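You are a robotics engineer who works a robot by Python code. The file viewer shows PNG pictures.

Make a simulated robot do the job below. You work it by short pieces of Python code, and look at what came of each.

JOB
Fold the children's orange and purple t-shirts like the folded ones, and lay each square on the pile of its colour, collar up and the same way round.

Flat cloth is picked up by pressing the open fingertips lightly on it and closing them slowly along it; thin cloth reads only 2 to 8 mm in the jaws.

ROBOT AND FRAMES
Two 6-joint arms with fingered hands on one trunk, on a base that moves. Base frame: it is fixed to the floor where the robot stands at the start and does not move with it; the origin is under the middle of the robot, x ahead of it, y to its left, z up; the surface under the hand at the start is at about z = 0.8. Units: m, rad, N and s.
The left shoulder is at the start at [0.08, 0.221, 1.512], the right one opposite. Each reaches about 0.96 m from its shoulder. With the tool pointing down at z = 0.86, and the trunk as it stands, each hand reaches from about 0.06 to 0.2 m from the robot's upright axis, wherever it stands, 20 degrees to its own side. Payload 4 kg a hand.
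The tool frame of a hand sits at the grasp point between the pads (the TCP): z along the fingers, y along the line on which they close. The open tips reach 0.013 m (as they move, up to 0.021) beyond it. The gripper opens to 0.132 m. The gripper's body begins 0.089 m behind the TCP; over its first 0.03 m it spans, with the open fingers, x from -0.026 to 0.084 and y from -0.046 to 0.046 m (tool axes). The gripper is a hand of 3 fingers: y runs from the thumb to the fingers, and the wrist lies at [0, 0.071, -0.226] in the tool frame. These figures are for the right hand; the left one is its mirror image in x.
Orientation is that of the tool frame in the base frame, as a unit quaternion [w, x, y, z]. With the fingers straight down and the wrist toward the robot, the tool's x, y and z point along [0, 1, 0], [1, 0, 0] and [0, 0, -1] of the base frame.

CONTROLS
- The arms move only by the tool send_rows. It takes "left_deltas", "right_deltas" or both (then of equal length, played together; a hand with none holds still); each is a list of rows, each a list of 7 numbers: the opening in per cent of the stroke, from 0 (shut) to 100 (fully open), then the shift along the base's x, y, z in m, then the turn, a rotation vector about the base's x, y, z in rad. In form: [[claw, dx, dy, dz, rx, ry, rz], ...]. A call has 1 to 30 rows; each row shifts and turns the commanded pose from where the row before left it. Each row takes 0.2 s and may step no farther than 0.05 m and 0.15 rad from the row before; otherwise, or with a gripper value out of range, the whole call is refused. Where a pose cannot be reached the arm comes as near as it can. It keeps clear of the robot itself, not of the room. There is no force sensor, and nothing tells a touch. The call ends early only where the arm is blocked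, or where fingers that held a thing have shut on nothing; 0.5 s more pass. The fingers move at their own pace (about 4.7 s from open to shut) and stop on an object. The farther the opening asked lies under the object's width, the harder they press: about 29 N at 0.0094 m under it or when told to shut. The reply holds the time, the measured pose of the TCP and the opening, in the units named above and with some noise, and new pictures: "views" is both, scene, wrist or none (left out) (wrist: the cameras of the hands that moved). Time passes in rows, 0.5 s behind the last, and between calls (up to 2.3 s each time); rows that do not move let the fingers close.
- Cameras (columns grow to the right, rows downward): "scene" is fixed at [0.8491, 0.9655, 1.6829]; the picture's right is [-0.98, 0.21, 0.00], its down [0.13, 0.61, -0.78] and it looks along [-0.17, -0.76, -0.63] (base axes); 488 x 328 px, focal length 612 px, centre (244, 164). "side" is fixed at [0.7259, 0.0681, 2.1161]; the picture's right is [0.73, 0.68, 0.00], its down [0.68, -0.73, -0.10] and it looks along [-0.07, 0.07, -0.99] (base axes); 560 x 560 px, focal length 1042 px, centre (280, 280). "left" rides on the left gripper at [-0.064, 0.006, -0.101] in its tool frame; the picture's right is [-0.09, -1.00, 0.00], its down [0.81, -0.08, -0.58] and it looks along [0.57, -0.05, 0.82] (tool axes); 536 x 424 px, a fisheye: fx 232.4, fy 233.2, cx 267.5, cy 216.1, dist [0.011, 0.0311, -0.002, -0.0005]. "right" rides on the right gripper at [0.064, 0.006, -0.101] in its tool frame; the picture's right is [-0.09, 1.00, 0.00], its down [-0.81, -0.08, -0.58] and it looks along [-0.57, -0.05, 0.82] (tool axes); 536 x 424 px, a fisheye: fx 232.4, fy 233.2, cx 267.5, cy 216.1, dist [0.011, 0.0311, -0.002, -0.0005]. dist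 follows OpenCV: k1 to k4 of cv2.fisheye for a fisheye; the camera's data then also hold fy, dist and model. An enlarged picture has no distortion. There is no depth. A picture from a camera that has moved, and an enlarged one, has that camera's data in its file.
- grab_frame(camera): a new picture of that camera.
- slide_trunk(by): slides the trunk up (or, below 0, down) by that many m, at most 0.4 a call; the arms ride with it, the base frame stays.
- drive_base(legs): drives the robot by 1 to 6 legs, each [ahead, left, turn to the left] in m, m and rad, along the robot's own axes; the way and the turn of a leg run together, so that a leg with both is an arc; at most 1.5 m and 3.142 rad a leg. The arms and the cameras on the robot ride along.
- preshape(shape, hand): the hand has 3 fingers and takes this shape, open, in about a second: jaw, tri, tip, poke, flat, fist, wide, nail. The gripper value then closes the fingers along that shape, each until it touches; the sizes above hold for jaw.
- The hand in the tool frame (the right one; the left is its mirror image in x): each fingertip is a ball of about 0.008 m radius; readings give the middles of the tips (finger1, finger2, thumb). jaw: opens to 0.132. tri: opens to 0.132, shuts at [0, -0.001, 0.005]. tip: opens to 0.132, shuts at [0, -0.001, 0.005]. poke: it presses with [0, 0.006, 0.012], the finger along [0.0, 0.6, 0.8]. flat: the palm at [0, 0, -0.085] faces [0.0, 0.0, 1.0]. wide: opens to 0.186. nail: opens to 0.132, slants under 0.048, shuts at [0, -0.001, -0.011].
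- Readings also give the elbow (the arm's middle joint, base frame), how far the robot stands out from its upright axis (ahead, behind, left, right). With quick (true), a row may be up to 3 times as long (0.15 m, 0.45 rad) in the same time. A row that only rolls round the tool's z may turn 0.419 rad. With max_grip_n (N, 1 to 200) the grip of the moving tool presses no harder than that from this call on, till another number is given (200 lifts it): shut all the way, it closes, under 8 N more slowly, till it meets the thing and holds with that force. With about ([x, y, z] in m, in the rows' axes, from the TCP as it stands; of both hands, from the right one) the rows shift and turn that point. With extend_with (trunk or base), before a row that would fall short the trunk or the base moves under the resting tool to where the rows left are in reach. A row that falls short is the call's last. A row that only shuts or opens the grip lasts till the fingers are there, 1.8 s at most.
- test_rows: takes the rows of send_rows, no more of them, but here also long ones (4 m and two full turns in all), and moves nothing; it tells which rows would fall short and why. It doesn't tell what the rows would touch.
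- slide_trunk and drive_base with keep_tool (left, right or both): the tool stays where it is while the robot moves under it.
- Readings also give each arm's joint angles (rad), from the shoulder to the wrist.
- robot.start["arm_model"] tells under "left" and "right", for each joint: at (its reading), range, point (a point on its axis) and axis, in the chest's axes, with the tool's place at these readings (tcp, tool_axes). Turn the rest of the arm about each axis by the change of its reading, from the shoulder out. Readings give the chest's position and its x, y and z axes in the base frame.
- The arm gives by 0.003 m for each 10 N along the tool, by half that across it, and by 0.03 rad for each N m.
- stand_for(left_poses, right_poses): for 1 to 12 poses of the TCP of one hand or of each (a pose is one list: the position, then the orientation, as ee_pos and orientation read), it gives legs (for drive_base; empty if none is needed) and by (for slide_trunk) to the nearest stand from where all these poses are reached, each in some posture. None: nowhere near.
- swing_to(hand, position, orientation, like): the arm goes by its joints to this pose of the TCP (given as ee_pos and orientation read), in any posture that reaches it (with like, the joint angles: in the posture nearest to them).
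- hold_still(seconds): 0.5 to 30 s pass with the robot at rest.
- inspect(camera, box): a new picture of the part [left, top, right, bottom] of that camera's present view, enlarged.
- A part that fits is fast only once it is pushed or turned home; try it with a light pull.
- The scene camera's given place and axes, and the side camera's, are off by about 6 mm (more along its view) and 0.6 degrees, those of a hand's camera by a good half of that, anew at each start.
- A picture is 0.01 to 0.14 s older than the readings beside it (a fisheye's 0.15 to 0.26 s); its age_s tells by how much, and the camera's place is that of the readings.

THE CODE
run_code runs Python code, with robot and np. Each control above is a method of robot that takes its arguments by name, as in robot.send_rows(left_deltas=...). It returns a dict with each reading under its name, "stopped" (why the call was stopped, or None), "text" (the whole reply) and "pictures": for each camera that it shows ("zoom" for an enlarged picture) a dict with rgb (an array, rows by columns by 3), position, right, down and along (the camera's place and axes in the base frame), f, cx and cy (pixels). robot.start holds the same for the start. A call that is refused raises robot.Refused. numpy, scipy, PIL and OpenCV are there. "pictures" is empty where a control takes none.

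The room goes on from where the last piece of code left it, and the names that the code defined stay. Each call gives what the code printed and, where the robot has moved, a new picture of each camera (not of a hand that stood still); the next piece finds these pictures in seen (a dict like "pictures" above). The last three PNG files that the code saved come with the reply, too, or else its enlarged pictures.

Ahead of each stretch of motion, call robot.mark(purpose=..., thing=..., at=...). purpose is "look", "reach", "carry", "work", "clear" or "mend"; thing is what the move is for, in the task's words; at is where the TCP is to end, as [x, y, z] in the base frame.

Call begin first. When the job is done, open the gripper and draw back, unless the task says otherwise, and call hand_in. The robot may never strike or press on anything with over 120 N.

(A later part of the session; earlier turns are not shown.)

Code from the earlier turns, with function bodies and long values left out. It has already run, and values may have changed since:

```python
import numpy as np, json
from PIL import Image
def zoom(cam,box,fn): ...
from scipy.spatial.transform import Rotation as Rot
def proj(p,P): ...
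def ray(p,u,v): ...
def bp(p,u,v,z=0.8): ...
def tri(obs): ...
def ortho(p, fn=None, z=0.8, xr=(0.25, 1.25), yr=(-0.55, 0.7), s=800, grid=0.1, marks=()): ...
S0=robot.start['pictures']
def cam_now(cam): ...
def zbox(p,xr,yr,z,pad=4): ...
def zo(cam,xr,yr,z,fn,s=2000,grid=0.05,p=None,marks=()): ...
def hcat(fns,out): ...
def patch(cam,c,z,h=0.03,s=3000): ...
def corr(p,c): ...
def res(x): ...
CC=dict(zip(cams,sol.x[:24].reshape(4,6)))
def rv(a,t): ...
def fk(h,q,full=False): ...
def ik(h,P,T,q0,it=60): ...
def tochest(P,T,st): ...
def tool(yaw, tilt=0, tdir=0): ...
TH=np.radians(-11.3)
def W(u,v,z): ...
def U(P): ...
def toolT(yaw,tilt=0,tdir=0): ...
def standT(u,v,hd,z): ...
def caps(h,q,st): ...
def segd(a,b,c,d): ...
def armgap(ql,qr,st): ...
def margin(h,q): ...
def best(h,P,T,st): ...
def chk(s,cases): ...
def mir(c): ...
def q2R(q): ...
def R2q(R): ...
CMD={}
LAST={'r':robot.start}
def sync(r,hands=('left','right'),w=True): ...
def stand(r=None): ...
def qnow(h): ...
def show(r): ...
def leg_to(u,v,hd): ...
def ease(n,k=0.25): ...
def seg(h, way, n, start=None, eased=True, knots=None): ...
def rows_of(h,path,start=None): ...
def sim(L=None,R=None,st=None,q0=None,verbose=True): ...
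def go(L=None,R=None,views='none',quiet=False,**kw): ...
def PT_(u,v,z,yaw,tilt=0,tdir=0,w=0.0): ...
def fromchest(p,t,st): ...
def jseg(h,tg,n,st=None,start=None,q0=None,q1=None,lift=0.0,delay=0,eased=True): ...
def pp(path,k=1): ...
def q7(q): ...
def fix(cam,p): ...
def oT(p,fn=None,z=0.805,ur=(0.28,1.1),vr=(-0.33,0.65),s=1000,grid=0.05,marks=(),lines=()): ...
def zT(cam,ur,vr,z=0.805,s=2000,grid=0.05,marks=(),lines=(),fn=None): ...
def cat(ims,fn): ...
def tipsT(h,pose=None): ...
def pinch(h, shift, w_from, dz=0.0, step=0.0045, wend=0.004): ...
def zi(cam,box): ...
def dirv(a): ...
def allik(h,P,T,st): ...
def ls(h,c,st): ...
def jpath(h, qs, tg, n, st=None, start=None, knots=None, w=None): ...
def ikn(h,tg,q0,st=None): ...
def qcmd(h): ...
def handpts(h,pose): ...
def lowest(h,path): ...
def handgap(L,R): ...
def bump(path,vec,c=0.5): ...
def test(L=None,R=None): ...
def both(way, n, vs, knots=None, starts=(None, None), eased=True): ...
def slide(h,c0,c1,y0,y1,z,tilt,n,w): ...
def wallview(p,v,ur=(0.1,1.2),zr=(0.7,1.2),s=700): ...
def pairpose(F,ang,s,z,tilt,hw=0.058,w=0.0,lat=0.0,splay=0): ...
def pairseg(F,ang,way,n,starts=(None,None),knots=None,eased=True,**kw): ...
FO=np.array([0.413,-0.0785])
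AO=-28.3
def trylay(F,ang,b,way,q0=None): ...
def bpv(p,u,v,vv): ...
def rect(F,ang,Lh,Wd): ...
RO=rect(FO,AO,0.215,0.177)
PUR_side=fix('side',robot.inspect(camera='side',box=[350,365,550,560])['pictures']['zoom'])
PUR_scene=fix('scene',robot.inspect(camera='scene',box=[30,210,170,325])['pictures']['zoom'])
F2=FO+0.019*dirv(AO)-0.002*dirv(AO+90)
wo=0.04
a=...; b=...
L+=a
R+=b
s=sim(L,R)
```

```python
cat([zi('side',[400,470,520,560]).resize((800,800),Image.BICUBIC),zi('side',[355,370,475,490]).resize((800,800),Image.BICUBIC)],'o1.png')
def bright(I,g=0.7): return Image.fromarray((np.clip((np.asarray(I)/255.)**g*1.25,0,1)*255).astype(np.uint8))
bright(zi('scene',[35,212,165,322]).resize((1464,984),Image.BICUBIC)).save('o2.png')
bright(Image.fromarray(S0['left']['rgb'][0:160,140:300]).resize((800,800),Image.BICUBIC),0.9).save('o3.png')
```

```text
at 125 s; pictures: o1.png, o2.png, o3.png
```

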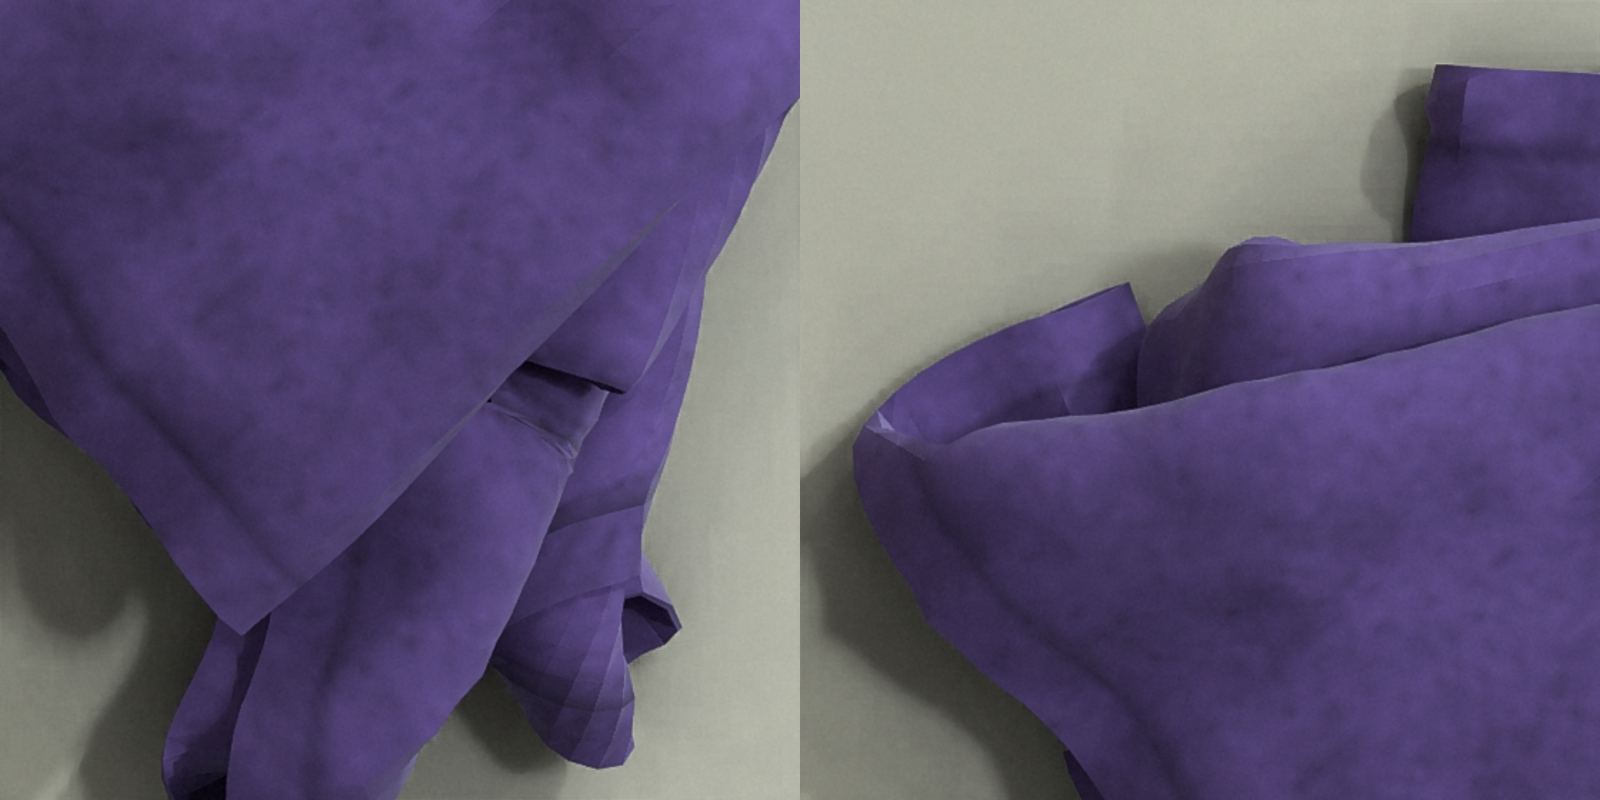

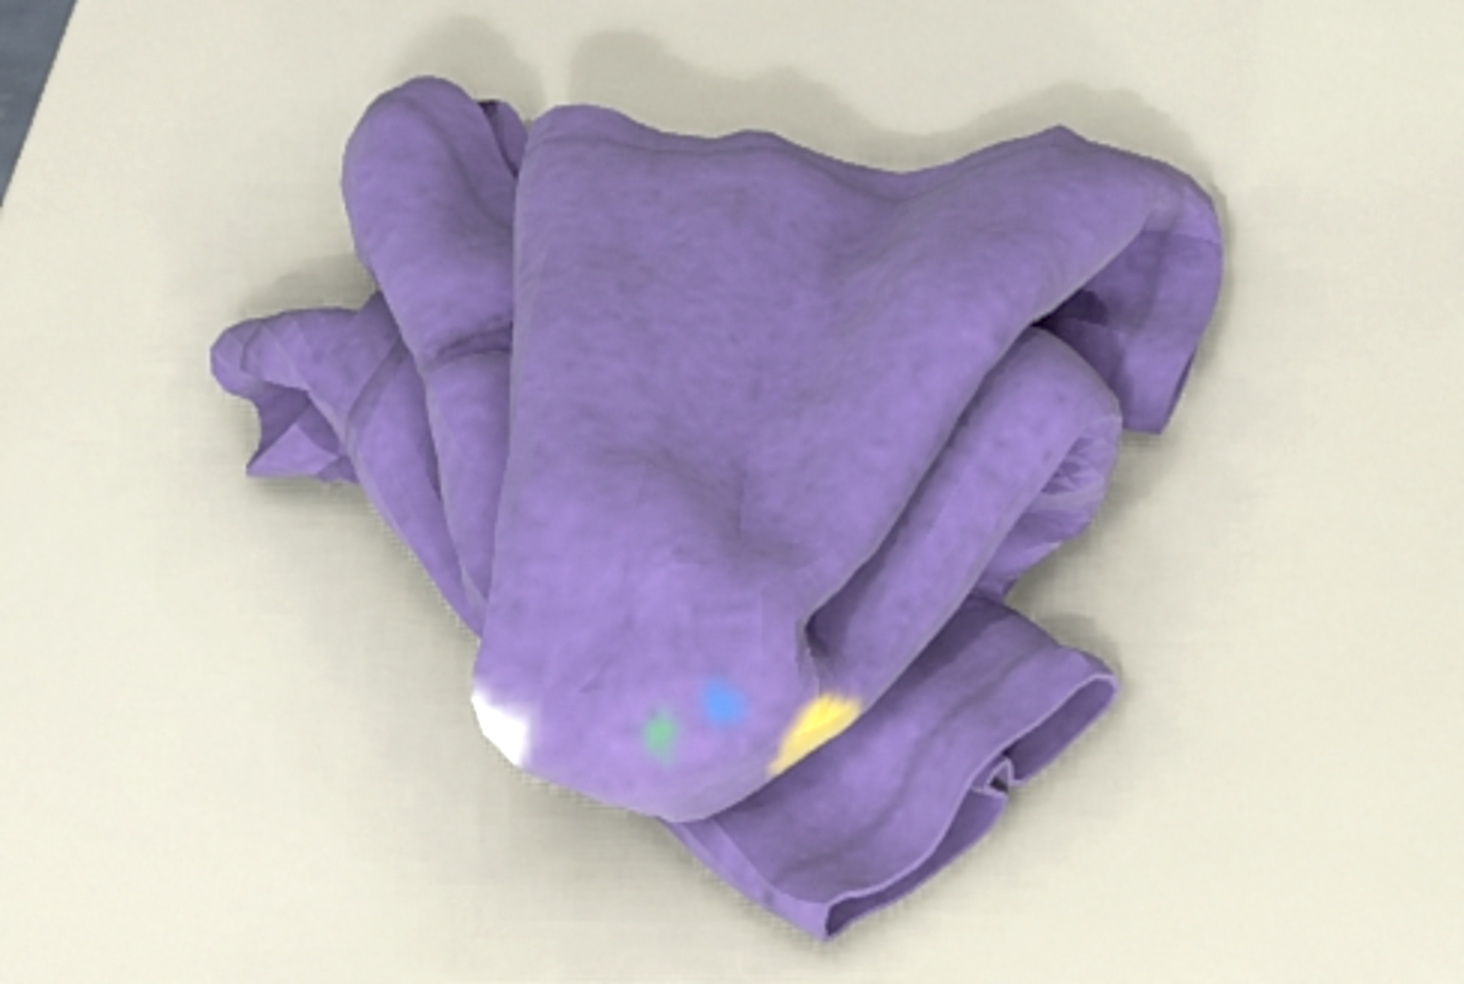

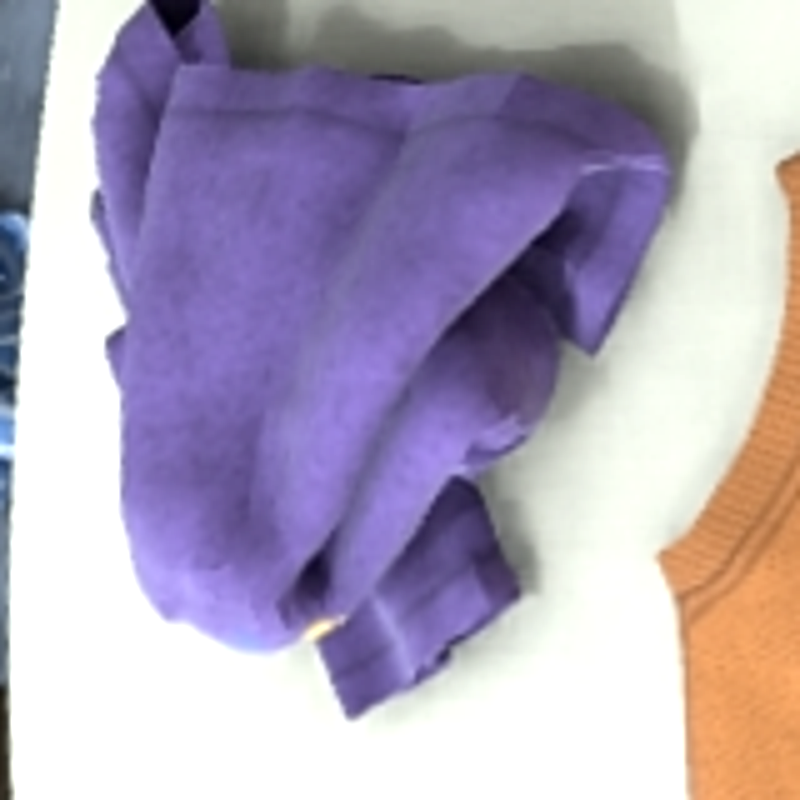

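```python
# heights of the two cuffs by triangulation of the side and scene maps
def tri2(a,b,z=0.82):
    return U(tri([(PUR_side,*proj(PUR_side,W(*a,z))),(PUR_scene,*proj(PUR_scene,W(*b,z)))])[0])
for n,a,b in[('B corner1',(0.856,0.451),(0.854,0.462)),('B corner2',(0.806,0.391),(0.806,0.401)),('hem corner',(0.805,0.32),(0.803,0.335)),('hem top far',(0.947,0.263),(0.949,0.24)),('apex blue',(0.879,0.428),(0.883,0.406)),('collar',(1.006,0.307),(1.006,0.308)),('A seam',(0.956,0.333),(0.959,0.312)),('A low',(0.963,0.236),(0.962,0.235))]: print(n,tri2(a,b))
for b in[(0.12,0.28,0,1.30),(0.16,0.28,0,1.30),(0.16,0.28,0,1.39),(0.18,0.30,0,1.35)]:
    st=standT(*b); print(b)
    for c in[(0.97,0.26,0.815,-80,0,0),(0.97,0.26,0.815,-80,20,10),(0.97,0.26,0.815,-120,15,0),(0.97,0.26,0.815,-150,20,20)]: ls('right',c,st)
    ls('left',(0.845,0.41,0.815,135,0,0),st)
```

```text
B corner1 [0.8572 0.4531 0.8081]
B corner2 [0.8074 0.3925 0.8096]
hem corner [0.806  0.3212 0.8046]
hem top far [0.942  0.262  0.8417]
apex blue [0.8762 0.4243 0.8423]
collar [1.0063 0.3071 0.8189]
A seam [0.9516 0.331  0.8404]
A low [0.9622 0.2359 0.8208]
(0.12, 0.28, 0, 1.3)
right (0.97, 0.26, 0.815, -80, 0, 0) []
right (0.97, 0.26, 0.815, -80, 20, 10) []
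right (0.97, 0.26, 0.815, -120, 15, 0) []
right (0.97, 0.26, 0.815, -150, 20, 20) [[-0.22, 0.98, 0.34, 0.67, -0.37, 2.3], [-0.22, 0.98, 0.34, -2.47, 0.37, -0.84]]
left (0.845, 0.41, 0.815, 135, 0, 0) [[-0.07, 0.63, 1.1, 0.47, -1.21, 2.38], [-0.07, 0.63, 1.1, -2.67, 1.21, -0.76]]
(0.16, 0.28, 0, 1.3)
right (0.97, 0.26, 0.815, -80, 0, 0) []
right (0.97, 0.26, 0.815, -80, 20, 10) []
right (0.97, 0.26, 0.815, -120, 15, 0) [[-0.22, 0.89, 0.58, 0.63, -0.83, 1.95], [-0.22, 0.89, 0.58, -2.51, 0.83, -1.19]]
right (0.97, 0.26, 0.815, -150, 20, 20) [[-0.23, 0.71, 0.85, 0.4, -0.57, 2.61], [-0.23, 0.71, 0.85, -2.74, 0.57, -0.54]]
left (0.845, 0.41, 0.815, 135, 0, 0) [[-0.07, 0.51, 1.32, 0.45, -1.29, 2.42], [-0.07, 0.5, 1.32, -2.69, 1.29, -0.72]]
(0.16, 0.28, 0, 1.39)
right (0.97, 0.26, 0.815, -80, 0, 0) []
right (0.97, 0.26, 0.815, -80, 20, 10) []
right (0.97, 0.26, 0.815, -120, 15, 0) []
right (0.97, 0.26, 0.815, -150, 20, 20) []
left (0.845, 0.41, 0.815, 135, 0, 0) [[-0.07, 0.5, 1.06, 0.5, -1.06, 2.29], [-0.07, 0.5, 1.06, -2.64, 1.06, -0.85]]
(0.18, 0.3, 0, 1.35)
right (0.97, 0.26, 0.815, -80, 0, 0) []
right (0.97, 0.26, 0.815, -80, 20, 10) []
right (0.97, 0.26, 0.815, -120, 15, 0) [[-0.19, 0.81, 0.58, 0.69, -0.78, 1.85], [-0.19, 0.81, 0.58, -2.45, 0.78, -1.29]]
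right (0.97, 0.26, 0.815, -150, 20, 20) [[-0.21, 0.64, 0.83, 0.5, -0.5, 2.48], [-0.21, 0.64, 0.83, -2.64, 0.5, -0.66]]
left (0.845, 0.41, 0.815, 135, 0, 0) [[-0.11, 0.44, 1.28, 0.45, -1.18, 2.41], [-0.11, 0.44, 1.28, -2.69, 1.18, -0.73]]
at 125 s; pictures: none, as the robot has not moved
```

```python
def leg_between(a,b):
    h=TH+np.radians(a[2]); d=rv([0,0,1],-h)@(W(b[0],b[1],0)-W(a[0],a[1],0)); th=np.radians(b[2]-a[2])
    M=np.eye(2) if abs(th)<1e-4 else np.array([[np.sin(th),-(1-np.cos(th))],[1-np.cos(th),np.sin(th)]])/th
    x=np.linalg.solve(M,d[:2]); return [float(x[0]),float(x[1]),float(th)]
st=standT(0.24,0.28,0,1.33)
for c in[(0.97,0.26,0.815,-80,0,0),(0.97,0.26,0.815,-90,8,0),(0.97,0.26,0.815,-110,0,0),(0.97,0.26,0.815,-160,0,0)]: ls('right',c,st)
ls('left',(0.845,0.41,0.815,135,0,0),st)
legs=[leg_to(0.01,0.20,-4),leg_between((0.01,0.20,-4),(0.24,0.28,0))]; print(legs)
robot.mark(purpose='reach',thing='purple t-shirt, both cuffs',at=W(0.97,0.26,0.82).tolist())
r=robot.drive_base(legs=legs); sync(r); show(r); print(U([*r['robot x, y, heading'][:2],0]))
```

```text
right (0.97, 0.26, 0.815, -80, 0, 0) []
right (0.97, 0.26, 0.815, -90, 8, 0) [[-0.21, 0.78, 0.74, 0.68, -1.29, 1.61], [-0.21, 0.78, 0.74, -2.46, 1.3, -1.53]]
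right (0.97, 0.26, 0.815, -110, 0, 0) [[-0.21, 0.83, 0.66, 0.64, -1.16, 1.97], [-0.21, 0.82, 0.67, -2.51, 1.16, -1.17]]
right (0.97, 0.26, 0.815, -160, 0, 0) []
left (0.845, 0.41, 0.815, 135, 0, 0) [[-0.08, 0.27, 1.58, 0.44, -1.31, 2.45], [-0.08, 0.27, 1.58, -2.7, 1.31, -0.69]]
[[0.013096470035349337, 0.05582853878138995, 0.4249646244448675], [0.22711404959888884, 0.08799601939467981, 0.06981317007977318]]
t 128.7 stopped None base [0.2877, 0.227, -0.189] chest z 1.392
  left uvz [0.6703 0.3516 0.9288] err [0. 0. 0.] rot 0.000 w 0.0394 q [-0.75 -0.46  2.2  -1.14 -0.77 -1.99] tips [[-0.0114, 0.0276, 0.0062], [0.0113, 0.0278, 0.0052], [-0.0003, -0.0292, 0.0034]]
  right uvz [0.6645 0.2308 0.9296] err [0. 0. 0.] rot 0.000 w 0.0405 q [-0.88 -0.4   2.16 -1.24 -1.   -1.9 ] tips [[0.0115, 0.0281, 0.0051], [-0.0125, 0.0279, 0.0049], [-0.0002, -0.0292, 0.0028]]
[0.2376 0.279  0.    ]
at 129 s; pictures: scene, right, left, side
```

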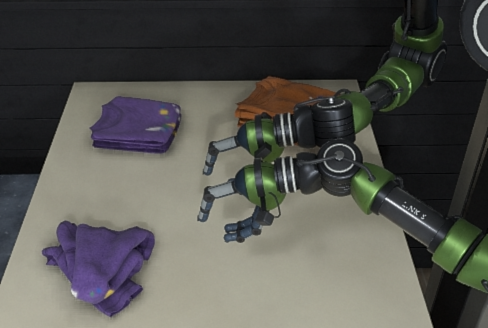

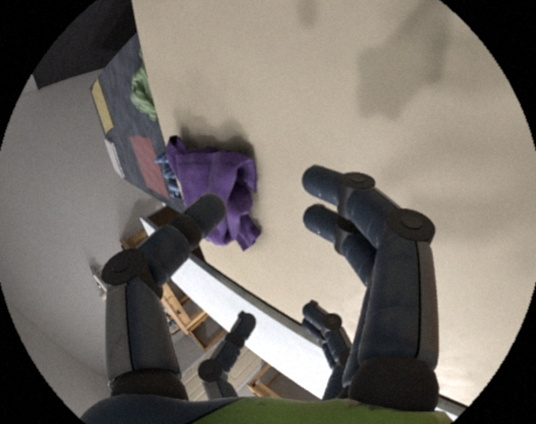

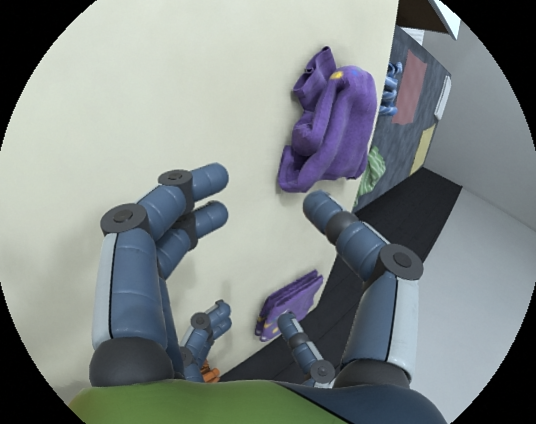

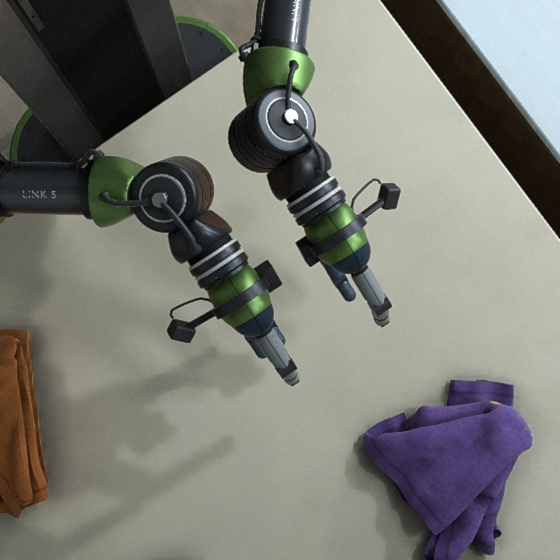

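```python
wc=0.04
tR=PT_(0.965,0.225,0.95,-88,8,0,wc); tL=PT_(0.828,0.425,0.94,138,0,0,wc)
qR=ikn('right',tR,[-0.2,0.7,0.9,0.68,-1.3,1.6]); qL=ikn('left',tL,[-0.08,0.27,1.58,0.44,-1.31,2.45])
mR=np.array([-0.28,0.22,1.6,-0.2,-1.25,-0.1]); mL=np.array([-0.15,0.0,1.95,-0.25,-1.25,0.2])
for n in(31,33,35,37):
    R=jpath('right',[qcmd('right'),mR,qR],tR,n); L=jpath('left',[qcmd('left'),mL,qL],tL,n)
    s=sim(L,R)
    if s['ok']: break
print(lowest('left',L),lowest('right',R),handgap(L,R)); test(L,R); pp(R,4); print(); pp(L,4)
```

```text
rows 31 step 0.025 turn 0.205 err {'left': np.float64(0.0), 'right': np.float64(0.0)} margin {'left': np.float64(0.38), 'right': np.float64(0.42)} jump {'left': np.float64(0.19), 'right': np.float64(0.15)} gap 0.012@6 low 0.934 q {'left': [-0.07, 0.27, 1.77, 0.41, -1.48, 2.55], 'right': [-0.15, 0.74, 1.03, 0.67, -1.55, 1.7]}
rows 33 step 0.024 turn 0.192 err {'left': np.float64(0.0), 'right': np.float64(0.0002)} margin {'left': np.float64(0.38), 'right': np.float64(0.42)} jump {'left': np.float64(0.18), 'right': np.float64(0.14)} gap 0.011@6 low 0.934 q {'left': [-0.07, 0.27, 1.77, 0.41, -1.48, 2.55], 'right': [-0.15, 0.74, 1.03, 0.67, -1.55, 1.7]}
rows 35 step 0.022 turn 0.181 err {'left': np.float64(0.0002), 'right': np.float64(0.0002)} margin {'left': np.float64(0.38), 'right': np.float64(0.42)} jump {'left': np.float64(0.17), 'right': np.float64(0.13)} gap 0.011@6 low 0.934 q {'left': [-0.07, 0.27, 1.77, 0.41, -1.48, 2.55], 'right': [-0.15, 0.74, 1.03, 0.67, -1.55, 1.7]}
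rows 37 step 0.021 turn 0.171 err {'left': np.float64(0.0002), 'right': np.float64(0.0001)} margin {'left': np.float64(0.38), 'right': np.float64(0.42)} jump {'left': np.float64(0.16), 'right': np.float64(0.13)} gap 0.011@7 low 0.934 q {'left': [-0.07, 0.27, 1.77, 0.41, -1.48, 2.55], 'right': [-0.15, 0.74, 1.03, 0.67, -1.55, 1.7]}
0.8912644089093485 0.8733107510058429 (np.float64(-0.006), 9)
every row is in reach
    [0.667  0.2335 0.9265] z-axis [ 0.63 -0.   -0.77] y [-0.77  0.07 -0.63] 0.04
    [0.7003 0.2607 0.9046] z-axis [ 0.57  0.2  -0.8 ] y [-0.78  0.44 -0.45] 0.04
    [0.7605 0.2834 0.9021] z-axis [ 0.59  0.41 -0.69] y [-0.62  0.79 -0.06] 0.04
    [0.8333 0.2806 0.9188] z-axis [ 0.71  0.49 -0.51] y [-0.32  0.87  0.38] 0.04
    [0.9063 0.2516 0.9402] z-axis [ 0.85  0.39 -0.35] y [0.01 0.65 0.76] 0.04
    [0.9662 0.2095 0.9531] z-axis [ 0.94  0.18 -0.3 ] y [0.26 0.21 0.94] 0.04
    [1.0028 0.1763 0.9502] z-axis [ 0.9  -0.04 -0.42] y [ 0.39 -0.31  0.87] 0.04
    [1.0104 0.1707 0.938 ] z-axis [ 0.72 -0.16 -0.67] y [ 0.37 -0.74  0.57] 0.04
    [0.9884 0.1983 0.9364] z-axis [ 0.39 -0.1  -0.92] y [ 0.19 -0.96  0.19] 0.04
    [0.965 0.225 0.95 ] z-axis [ 0.14  0.   -0.99] y [ 0.03 -1.    0.  ] 0.04

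    [0.6726 0.3502 0.9274] z-axis [ 0.63 -0.05 -0.77] y [-0.77 -0.02 -0.63] 0.04
    [0.7026 0.3376 0.9226] z-axis [ 0.6  -0.25 -0.76] y [-0.76 -0.45 -0.46] 0.04
    [0.7579 0.3374 0.9414] z-axis [ 0.69 -0.43 -0.58] y [-0.55 -0.84 -0.03] 0.04
    [0.82   0.3688 0.9743] z-axis [ 0.86 -0.4  -0.33] y [-0.21 -0.85  0.48] 0.04
    [0.8714 0.4286 1.0026] z-axis [ 0.98 -0.15 -0.15] y [ 0.06 -0.5   0.86] 0.04
    [0.8991 0.4946 1.0102] z-axis [ 0.97  0.2  -0.15] y [0.14 0.06 0.99] 0.04
    [0.9004 0.5358 0.9918] z-axis [ 0.81  0.47 -0.36] y [0.02 0.59 0.81] 0.04
    [0.8806 0.5298 0.9585] z-axis [ 0.53  0.5  -0.69] y [-0.25  0.86  0.44] 0.04
    [0.848  0.4733 0.9366] z-axis [ 0.19  0.24 -0.95] y [-0.57  0.81  0.09] 0.04
    [0.828 0.425 0.94 ] z-axis [ 0.  0. -1.] y [-0.74  0.67  0.  ] 0.04
at 129 s; pictures: scene, side
```

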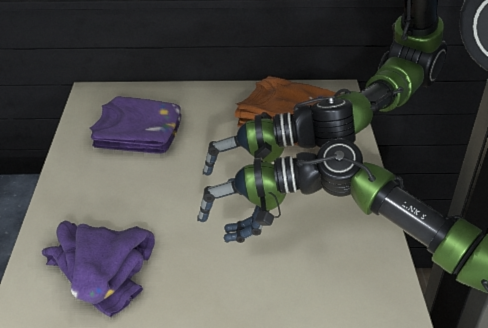

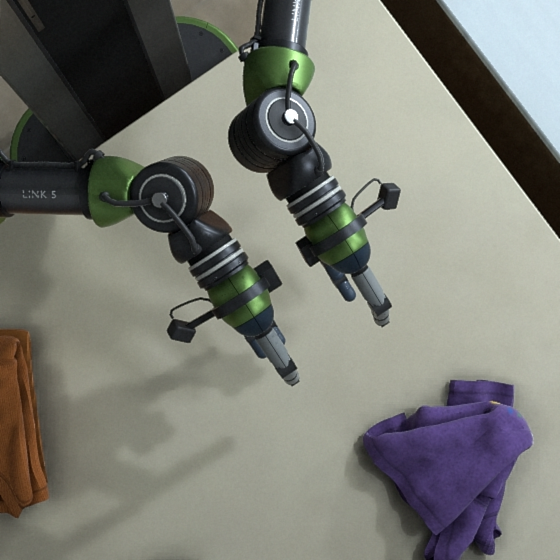

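```python
qR=ikn('right',tR,[-0.2,0.7,0.9,-2.46,1.5,-1.5]); qL=ikn('left',tL,[-0.08,0.27,1.58,-2.7,1.4,-0.69]); print(qR,qL)
def jl(h,q0,q1,n=20,st=None): return [(*fromchest(*fk(h,q0+(q1-q0)*s),st or stand()),wc) for s in np.linspace(0,1,n)]
R=jl('right',qnow('right'),qR); L=jl('left',qnow('left'),qL)
print(lowest('right',R),lowest('left',L),handgap([CMD['left']],R),handgap(L,[tR]),handgap(L,[CMD['right']]),handgap([tL],R)); pp(R,3); print(); pp(L,3)
```

```text
[-0.1467  0.7376  1.0336 -2.4705  1.5468 -1.4384] [-0.0679  0.2734  1.7705 -2.7267  1.4758 -0.5898]
0.9013950230518982 0.9019079669513286 (np.float64(-0.024), 6) (np.float64(0.053), 14) (np.float64(0.009), 1) (np.float64(-0.038), 11)
    [0.6654 0.2293 0.9314] z-axis [ 0.65 -0.02 -0.76] y [-0.76  0.04 -0.65] 0.04
    [0.7546 0.3036 0.9715] z-axis [ 0.81  0.12 -0.58] y [-0.56 -0.14 -0.81] 0.04
    [0.8247 0.3682 0.9996] z-axis [ 0.84  0.27 -0.47] y [-0.36 -0.36 -0.86] 0.04
    [0.8817 0.4099 1.0022] z-axis [ 0.79  0.39 -0.48] y [-0.19 -0.58 -0.79] 0.04
    [0.9285 0.4122 0.9817] z-axis [ 0.67  0.41 -0.62] y [-0.08 -0.79 -0.61] 0.04
    [0.9608 0.3634 0.9544] z-axis [ 0.49  0.31 -0.81] y [-0.01 -0.93 -0.36] 0.04
    [0.9691 0.2657 0.945 ] z-axis [ 0.24  0.09 -0.97] y [ 0.02 -1.   -0.09] 0.04

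    [0.6716 0.35   0.9319] z-axis [ 0.65 -0.03 -0.76] y [-0.76  0.03 -0.65] 0.04
    [0.7403 0.298  0.9991] z-axis [ 0.81 -0.21 -0.54] y [-0.54  0.08 -0.84] 0.04
    [0.7804 0.2522 1.0409] z-axis [ 0.82 -0.38 -0.42] y [-0.36  0.21 -0.91] 0.04
    [0.8068 0.2258 1.0421] z-axis [ 0.74 -0.49 -0.46] y [-0.28  0.39 -0.87] 0.04
    [0.8288 0.2369 1.0093] z-axis [ 0.6  -0.47 -0.65] y [-0.32  0.6  -0.74] 0.04
    [0.8426 0.2949 0.9662] z-axis [ 0.4  -0.31 -0.86] y [-0.47  0.74 -0.48] 0.04
    [0.8362 0.3898 0.9409] z-axis [ 0.11 -0.07 -0.99] y [-0.68  0.72 -0.13] 0.04
at 129 s; pictures: none, as the robot has not moved
```

```python
def wpath(h,q1,tg,n,st=None,start=None,q0=None,off=(0,0,0.03),mid=None):
    # wrist joints run linearly, the TCP runs along a bowed line
    st=st or stand(); a=start or CMD[h]; q0=qcmd(h) if q0 is None else q0; q=q0.copy(); out=[]; Q=[]
    p0,t0=fromchest(*fk(h,q0),st); p1,t1=fromchest(*fk(h,q1),st); e0=Rot.from_matrix(a[1]@t0.T).as_rotvec(); e1=Rot.from_matrix(tg[1]@t1.T).as_rotvec()
    for s in ease(n,0.15):
        P=a[0]+(tg[0]-a[0])*s+W(*off)*np.sin(np.pi*s); q[3:]=q0[3:]+(q1[3:]-q0[3:])*s; pc,_=tochest(P,np.eye(3),st)
        for k in range(40):
            p,t,pts,axs=fk(h,q,True); J=np.cross(axs[:3],p-pts[:3]).T; q[:3]+=np.clip(np.linalg.solve(J.T@J+1e-5*np.eye(3),J.T@(pc-p)),-0.2,0.2)
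        p,t=fromchest(*fk(h,q),st); out.append((p,Rot.from_rotvec((1-s)*e0+s*e1).as_matrix()@t,tg[2])); Q.append(q.copy())
    return out,np.array(Q)
R,QR=wpath('right',qR,tR,24,off=(0,-0.02,0.03)); L,QL=wpath('left',qL,tL,24,off=(0,0.02,0.03))
s=sim(L,R); print(lowest('left',L),lowest('right',R),handgap(L,R)); test(L,R); print(np.round(QR[::2],2)); print(np.round(QL[::2],2))
```

```text
rows 24 step 0.015 turn 0.143 err {'left': np.float64(0.0002), 'right': np.float64(0.0002)} margin {'left': np.float64(0.14), 'right': np.float64(0.39)} jump {'left': np.float64(0.11), 'right': np.float64(0.16)} gap 0.030@0 low 0.961 q {'left': [-0.07, 0.27, 1.77, -2.73, 1.48, -0.59], 'right': [-0.15, 0.74, 1.03, -2.47, 1.55, -1.44]}
0.9001284581440445 0.9010700482485515 (np.float64(0.018), 0)
every row is in reach
[[-0.87 -0.41  2.15 -1.25 -0.96 -1.9 ]
 [-0.8  -0.42  2.13 -1.33 -0.8  -1.87]
 [-0.67 -0.42  2.1  -1.44 -0.56 -1.83]
 [-0.54 -0.4   2.06 -1.56 -0.32 -1.78]
 [-0.41 -0.35  2.03 -1.68 -0.09 -1.74]
 [-0.29 -0.29  1.99 -1.79  0.15 -1.69]
 [-0.2  -0.2   1.95 -1.91  0.39 -1.65]
 [-0.13 -0.09  1.9  -2.03  0.63 -1.61]
 [-0.1   0.05  1.82 -2.14  0.87 -1.56]
 [-0.1   0.22  1.69 -2.26  1.11 -1.52]
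 [-0.12  0.43  1.48 -2.37  1.35 -1.47]
 [-0.14  0.65  1.18 -2.45  1.51 -1.45]]
[[-0.73 -0.48  2.19 -1.16 -0.74 -1.97]
 [-0.66 -0.5   2.18 -1.26 -0.6  -1.88]
 [-0.53 -0.52  2.16 -1.41 -0.39 -1.75]
 [-0.39 -0.52  2.15 -1.56 -0.18 -1.62]
 [-0.25 -0.5   2.15 -1.71  0.04 -1.49]
 [-0.13 -0.45  2.14 -1.86  0.25 -1.36]
 [-0.04 -0.38  2.14 -2.01  0.46 -1.22]
 [ 0.02 -0.29  2.13 -2.16  0.67 -1.09]
 [ 0.03 -0.18  2.1  -2.31  0.88 -0.96]
 [ 0.02 -0.04  2.05 -2.46  1.09 -0.83]
 [-0.03  0.12  1.93 -2.6   1.3  -0.7 ]
 [-0.06  0.24  1.81 -2.7   1.44 -0.61]]
at 129 s; pictures: scene, side
```

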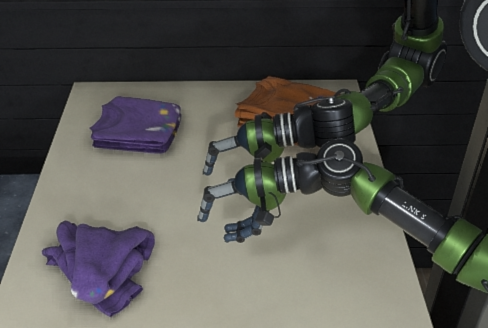

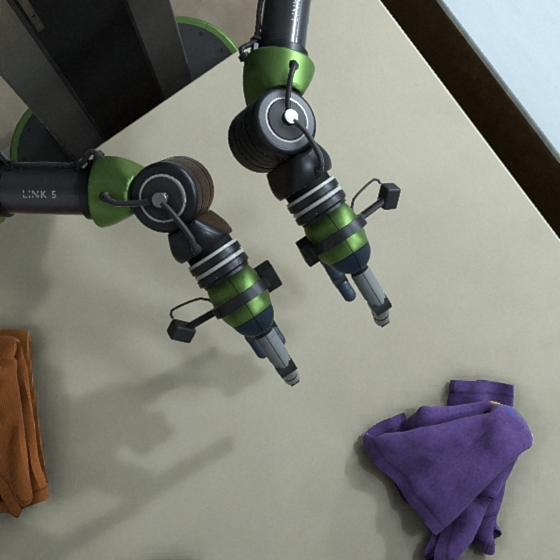

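```python
robot.mark(purpose='reach',thing='purple t-shirt, both cuffs',at=W(0.965,0.225,0.89).tolist())
r=go(L,R)
if not r['stopped']:
    r=robot.slide_trunk(by=-0.06); sync(r); show(r)
    pl=cam_now('left'); pr=cam_now('right')
    cat([bright(zi('left',[120,20,420,300]).resize((800,800),Image.BICUBIC),0.95),bright(zi('right',[100,60,400,360]).resize((800,800),Image.BICUBIC))],'o2.png')
```

```text
t 134.8 stopped None base [0.2877, 0.227, -0.189] chest z 1.392
  left uvz [0.8272 0.4245 0.9408] err [-0.0008 -0.0005  0.0008] rot 0.003 w 0.0392 q [-0.07  0.27  1.79 -2.73  1.48 -0.58] tips [[-0.0114, 0.0276, 0.0062], [0.0113, 0.0278, 0.0052], [-0.0003, -0.0292, 0.0034]]
  right uvz [0.9647 0.2243 0.9501] err [-0.0003 -0.0007  0.0001] rot 0.003 w 0.0405 q [-0.14  0.73  1.06 -2.47  1.56 -1.44] tips [[0.0115, 0.0281, 0.0051], [-0.0125, 0.0279, 0.0049], [-0.0002, -0.0292, 0.0028]]
t 136.2 stopped None base [0.2877, 0.227, -0.189] chest z 1.3323
  left uvz [0.827  0.4241 0.8814] err [0. 0. 0.] rot 0.000 w 0.0392 q [-0.07  0.27  1.79 -2.73  1.48 -0.58] tips [[-0.0114, 0.0276, 0.0062], [0.0113, 0.0278, 0.0052], [-0.0003, -0.0292, 0.0034]]
  right uvz [0.9645 0.2238 0.8907] err [0. 0. 0.] rot 0.000 w 0.0405 q [-0.14  0.73  1.06 -2.47  1.56 -1.44] tips [[0.0115, 0.0281, 0.0051], [-0.0125, 0.0279, 0.0049], [-0.0002, -0.0292, 0.0028]]
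at 136 s; pictures: scene, right, left, side, o2.png
```

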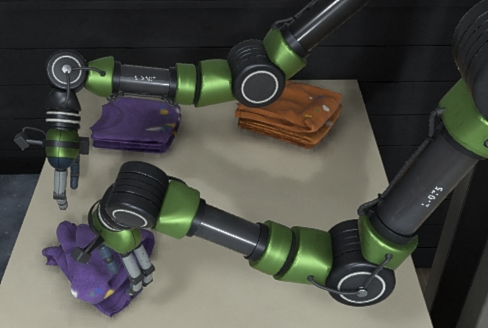

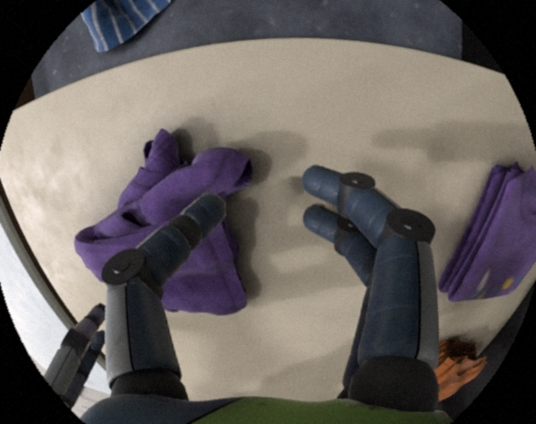

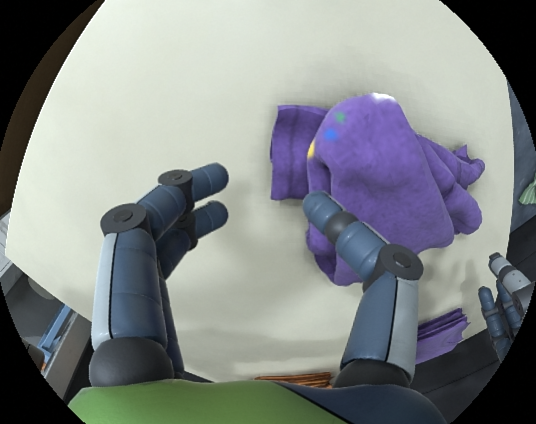

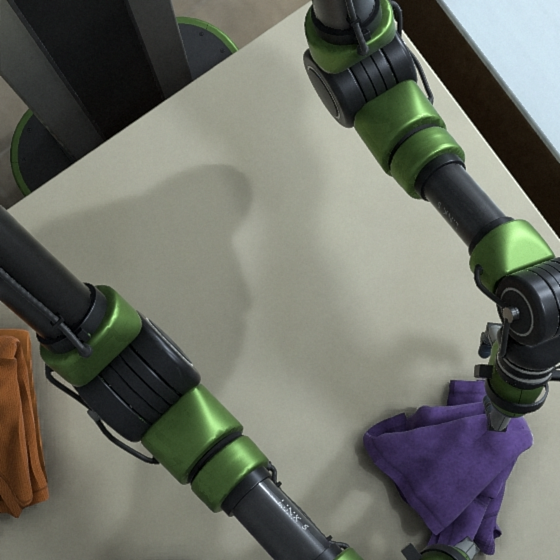

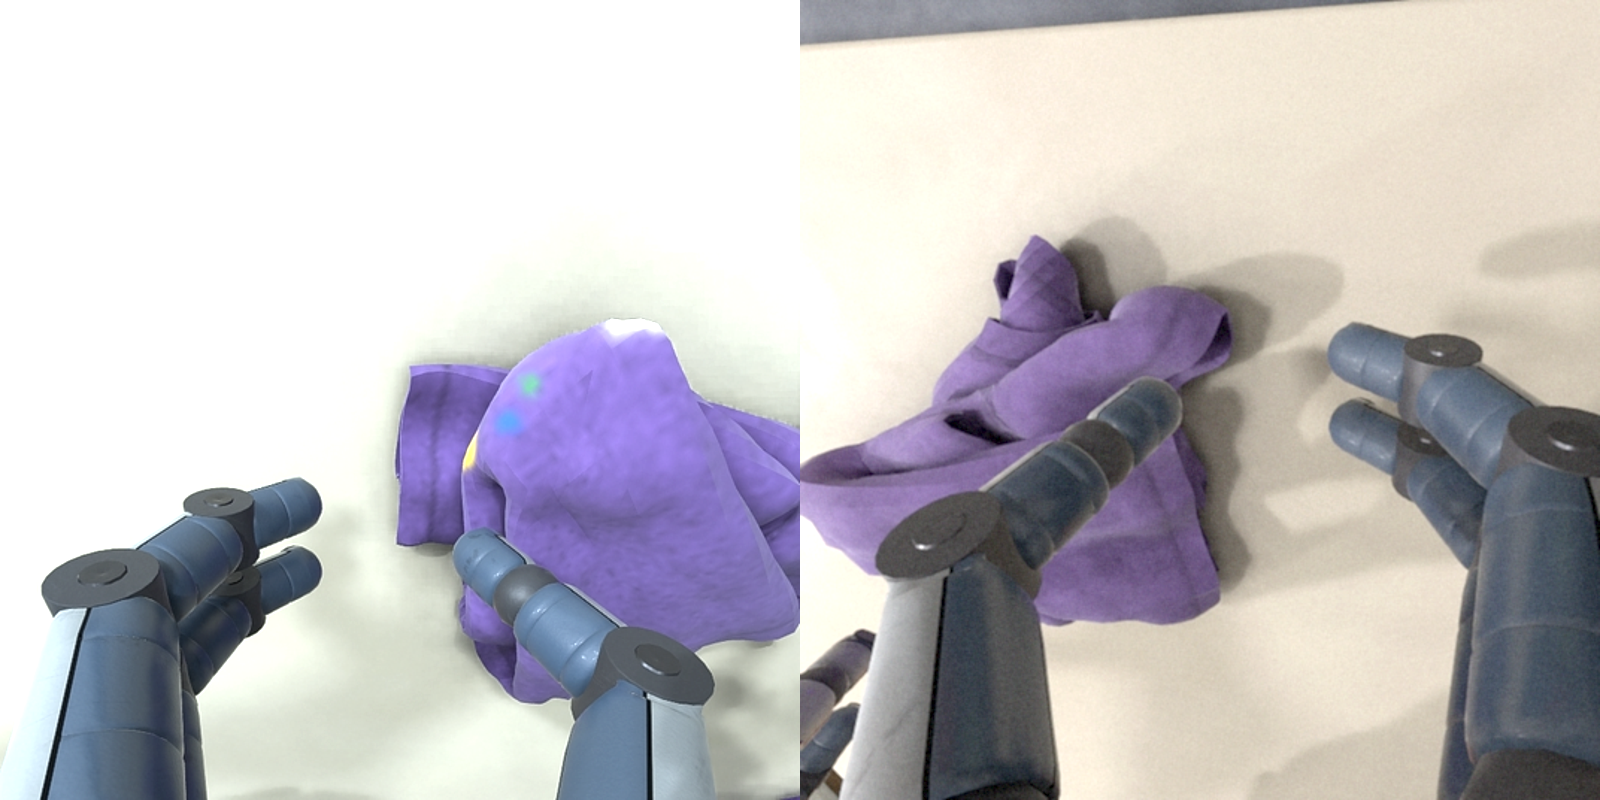

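```python
cat([zT('left',(0.78,0.90),(0.35,0.48),0.808,4000,0.02),zT('side',(0.78,0.90),(0.35,0.48),0.808,4000,0.02),oT(PUR_side,None,0.808,(0.78,0.90),(0.35,0.48),4000,0.02)],'o1.png')
cat([bright(zT('right',(0.91,1.03),(0.20,0.35),0.82,4000,0.02)),bright(oT(PUR_scene,None,0.82,(0.91,1.03),(0.20,0.35),4000,0.02)),bright(oT(corr(S0['right'],CC['right']),None,0.82,(0.91,1.03),(0.20,0.35),4000,0.02))],'o2.png')
bright(zi('right',[190,130,270,210]).resize((700,700),Image.BICUBIC)).save('o3.png')
```

```text
at 136 s; pictures: o1.png, o2.png, o3.png
```

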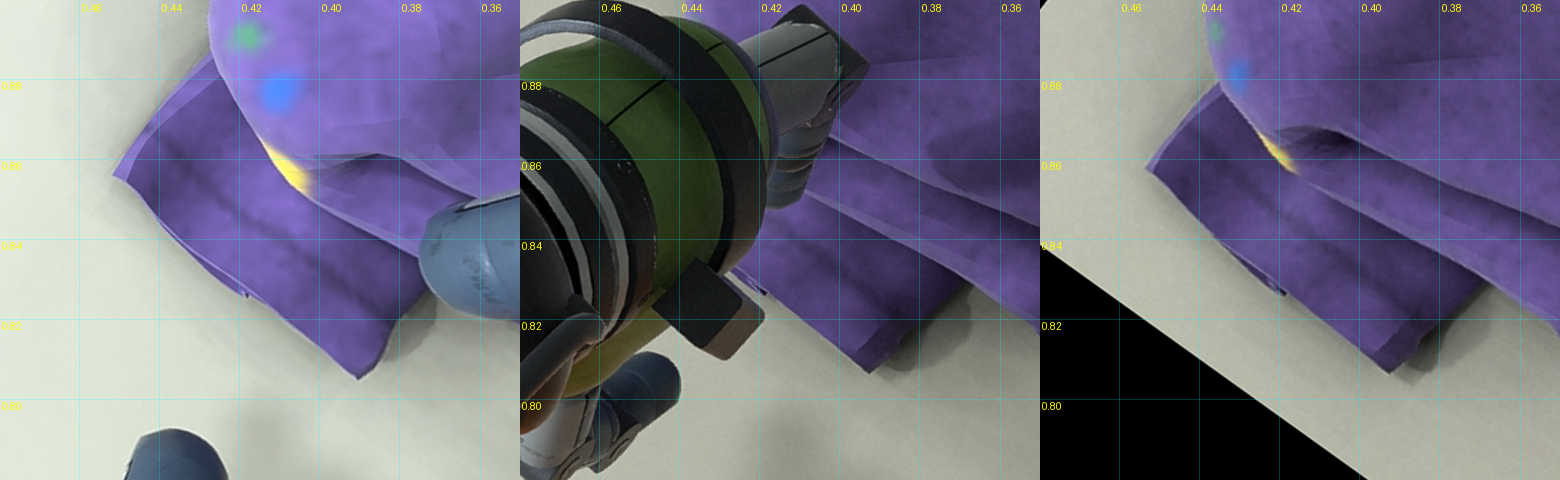

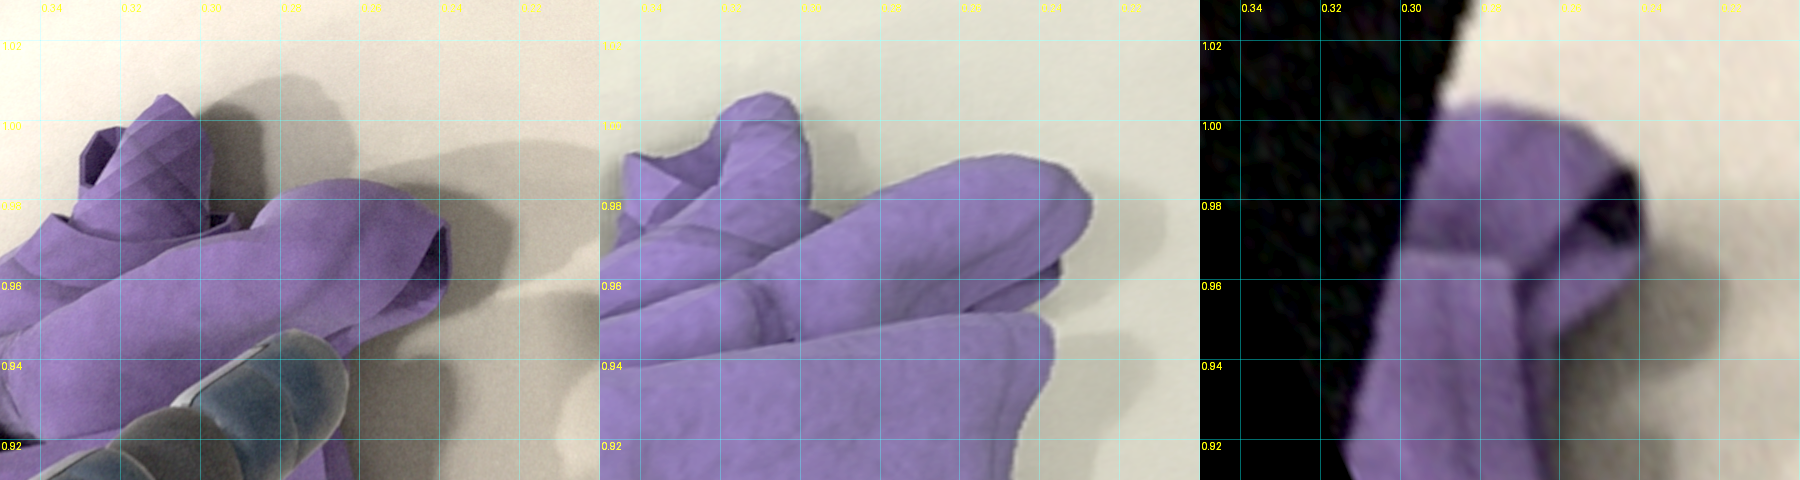

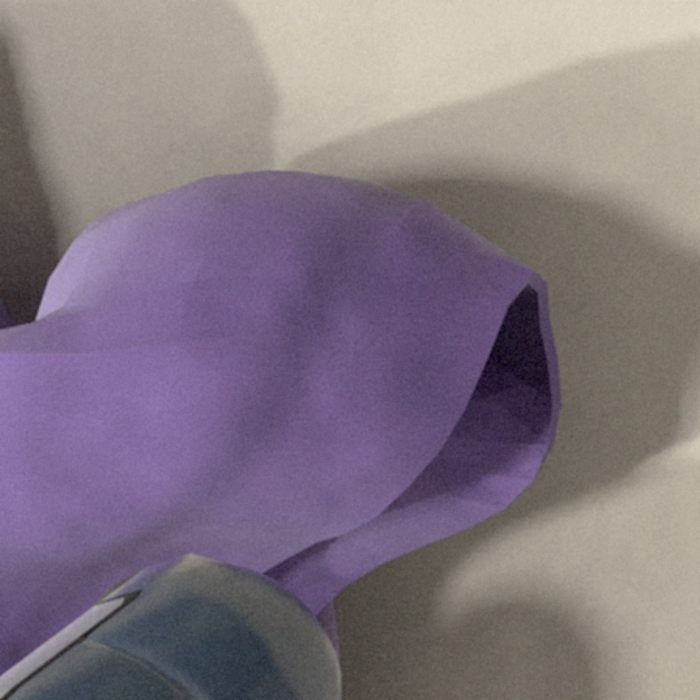

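```python
wB=0.019; wA=0.030
inB=dirv(-40); eB=np.array([0.8195,0.4075]); gB=eB+inB*(0.027-(wB/2+0.0085))
inA=dirv(80); gA=np.array([0.9725,0.272])-inA*(wA/2+0.0085)
L=seg('left',[PT_(*(gB-0.008*inB),0.845,140,1,-40,wB),PT_(*gB,0.8138,140,1,-40,wB)],9)
R=seg('right',[PT_(*gA,0.86,-98,5,-8,wA),PT_(*gA,0.8148,-100,4,-10,wA)],9)
s=sim(L,R)
if s['ok'] and test(L,R):
    robot.mark(purpose='reach',thing='purple t-shirt, both cuffs',at=W(*gA,0.815).tolist())
    r=go(L,R)
    cat([zi('left',[190,110,380,300]),bright(zi('right',[160,110,350,300]))],'o2.png')
```

```text
rows 9 step 0.014 turn 0.044 err {'left': np.float64(0.0002), 'right': np.float64(0.0002)} margin {'left': np.float64(0.11), 'right': np.float64(0.36)} jump {'left': np.float64(0.03), 'right': np.float64(0.05)} gap 0.108@8 low 0.891 q {'left': [-0.12, 0.21, 1.65, -2.75, 1.26, -0.59], 'right': [-0.19, 0.79, 0.72, -2.48, 1.24, -1.36]}
every row is in reach
t 138.6 stopped None base [0.2877, 0.227, -0.189] chest z 1.3325
  left uvz [0.8261 0.4019 0.8156] err [-0.0003  0.0001  0.0018] rot 0.005 w 0.0189 q [-0.12  0.21  1.66 -2.75  1.27 -0.59] tips [[-0.0112, 0.0188, 0.0048], [0.0116, 0.0175, 0.0051], [-0.0002, -0.0187, 0.0048]]
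  right uvz [0.9687 0.2502 0.8174] err [0.0002 0.0013 0.0026] rot 0.004 w 0.0308 q [-0.19  0.78  0.75 -2.48  1.25 -1.35] tips [[0.0127, 0.0234, 0.0047], [-0.012, 0.0234, 0.0048], [0.0001, -0.023, 0.0036]]
at 139 s; pictures: scene, right, left, side, o2.png
```

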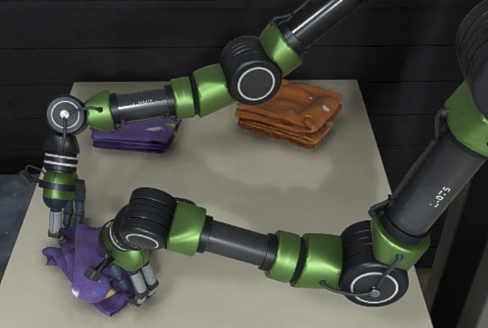

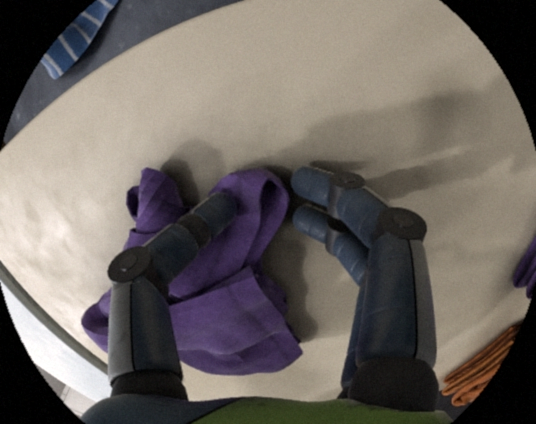

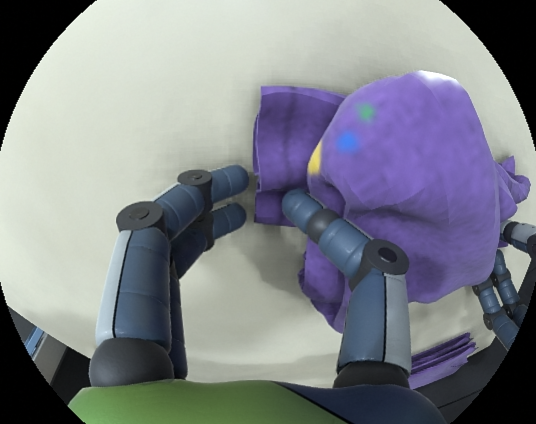

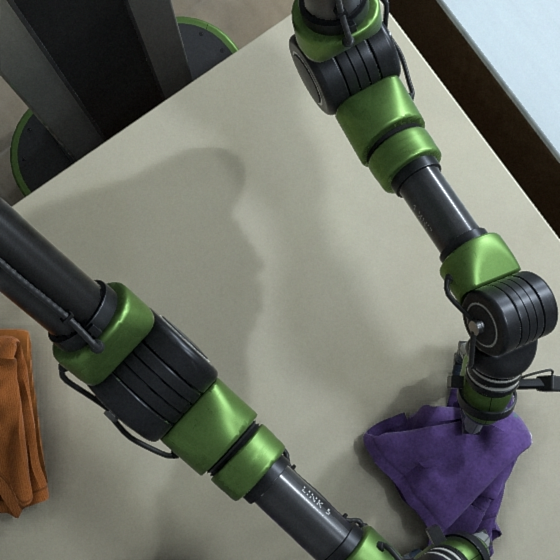

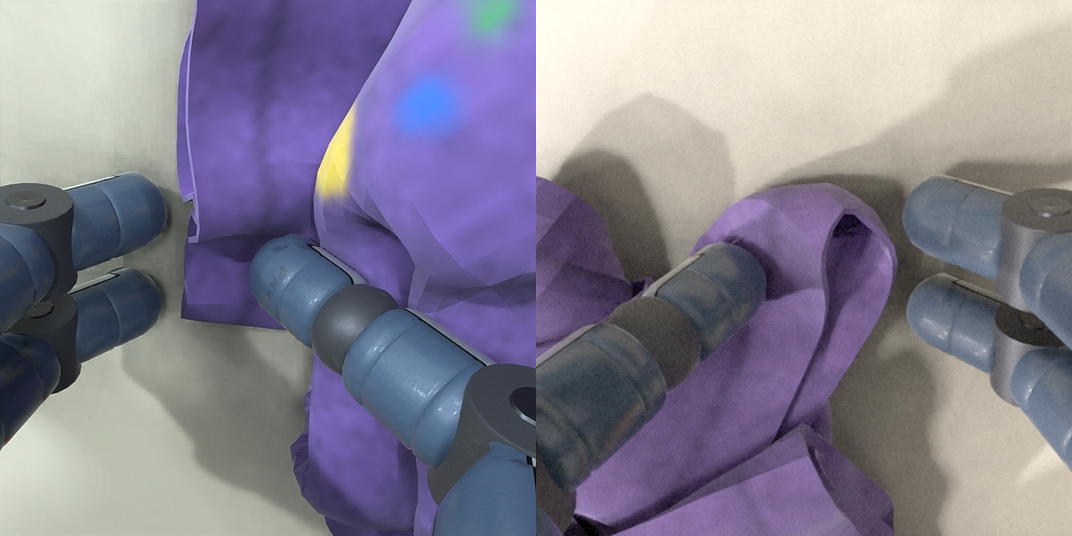

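```python
robot.mark(purpose='work',thing='purple t-shirt: pinch both cuffs',at=W(*gA,0.815).tolist())
L=pinch('left',0.4*inB,wB); R=pinch('right',0.4*inA,wA)
r=go(L,R)
cat([zi('left',[190,110,380,300]),bright(zi('right',[160,110,350,300]))],'o2.png')
```

```text
t 141.8 stopped None base [0.2877, 0.227, -0.189] chest z 1.3323
  left uvz [0.8287 0.3998 0.8135] err [ 0.      0.     -0.0003] rot 0.005 w 0.0067 q [-0.13  0.22  1.65 -2.75  1.26 -0.59] tips [[-0.0121, 0.0047, 0.002], [0.0124, 0.0034, 0.0022], [-0.0002, -0.0029, -0.0007]]
  right uvz [0.9695 0.2543 0.8147] err [ 0.0001  0.0003 -0.0001] rot 0.005 w 0.0089 q [-0.2   0.79  0.73 -2.49  1.24 -1.35] tips [[0.0113, 0.0077, 0.0028], [-0.0123, 0.0069, 0.0029], [-0.001, -0.0055, -0.0001]]
at 142 s; pictures: scene, right, left, side, o2.png
```

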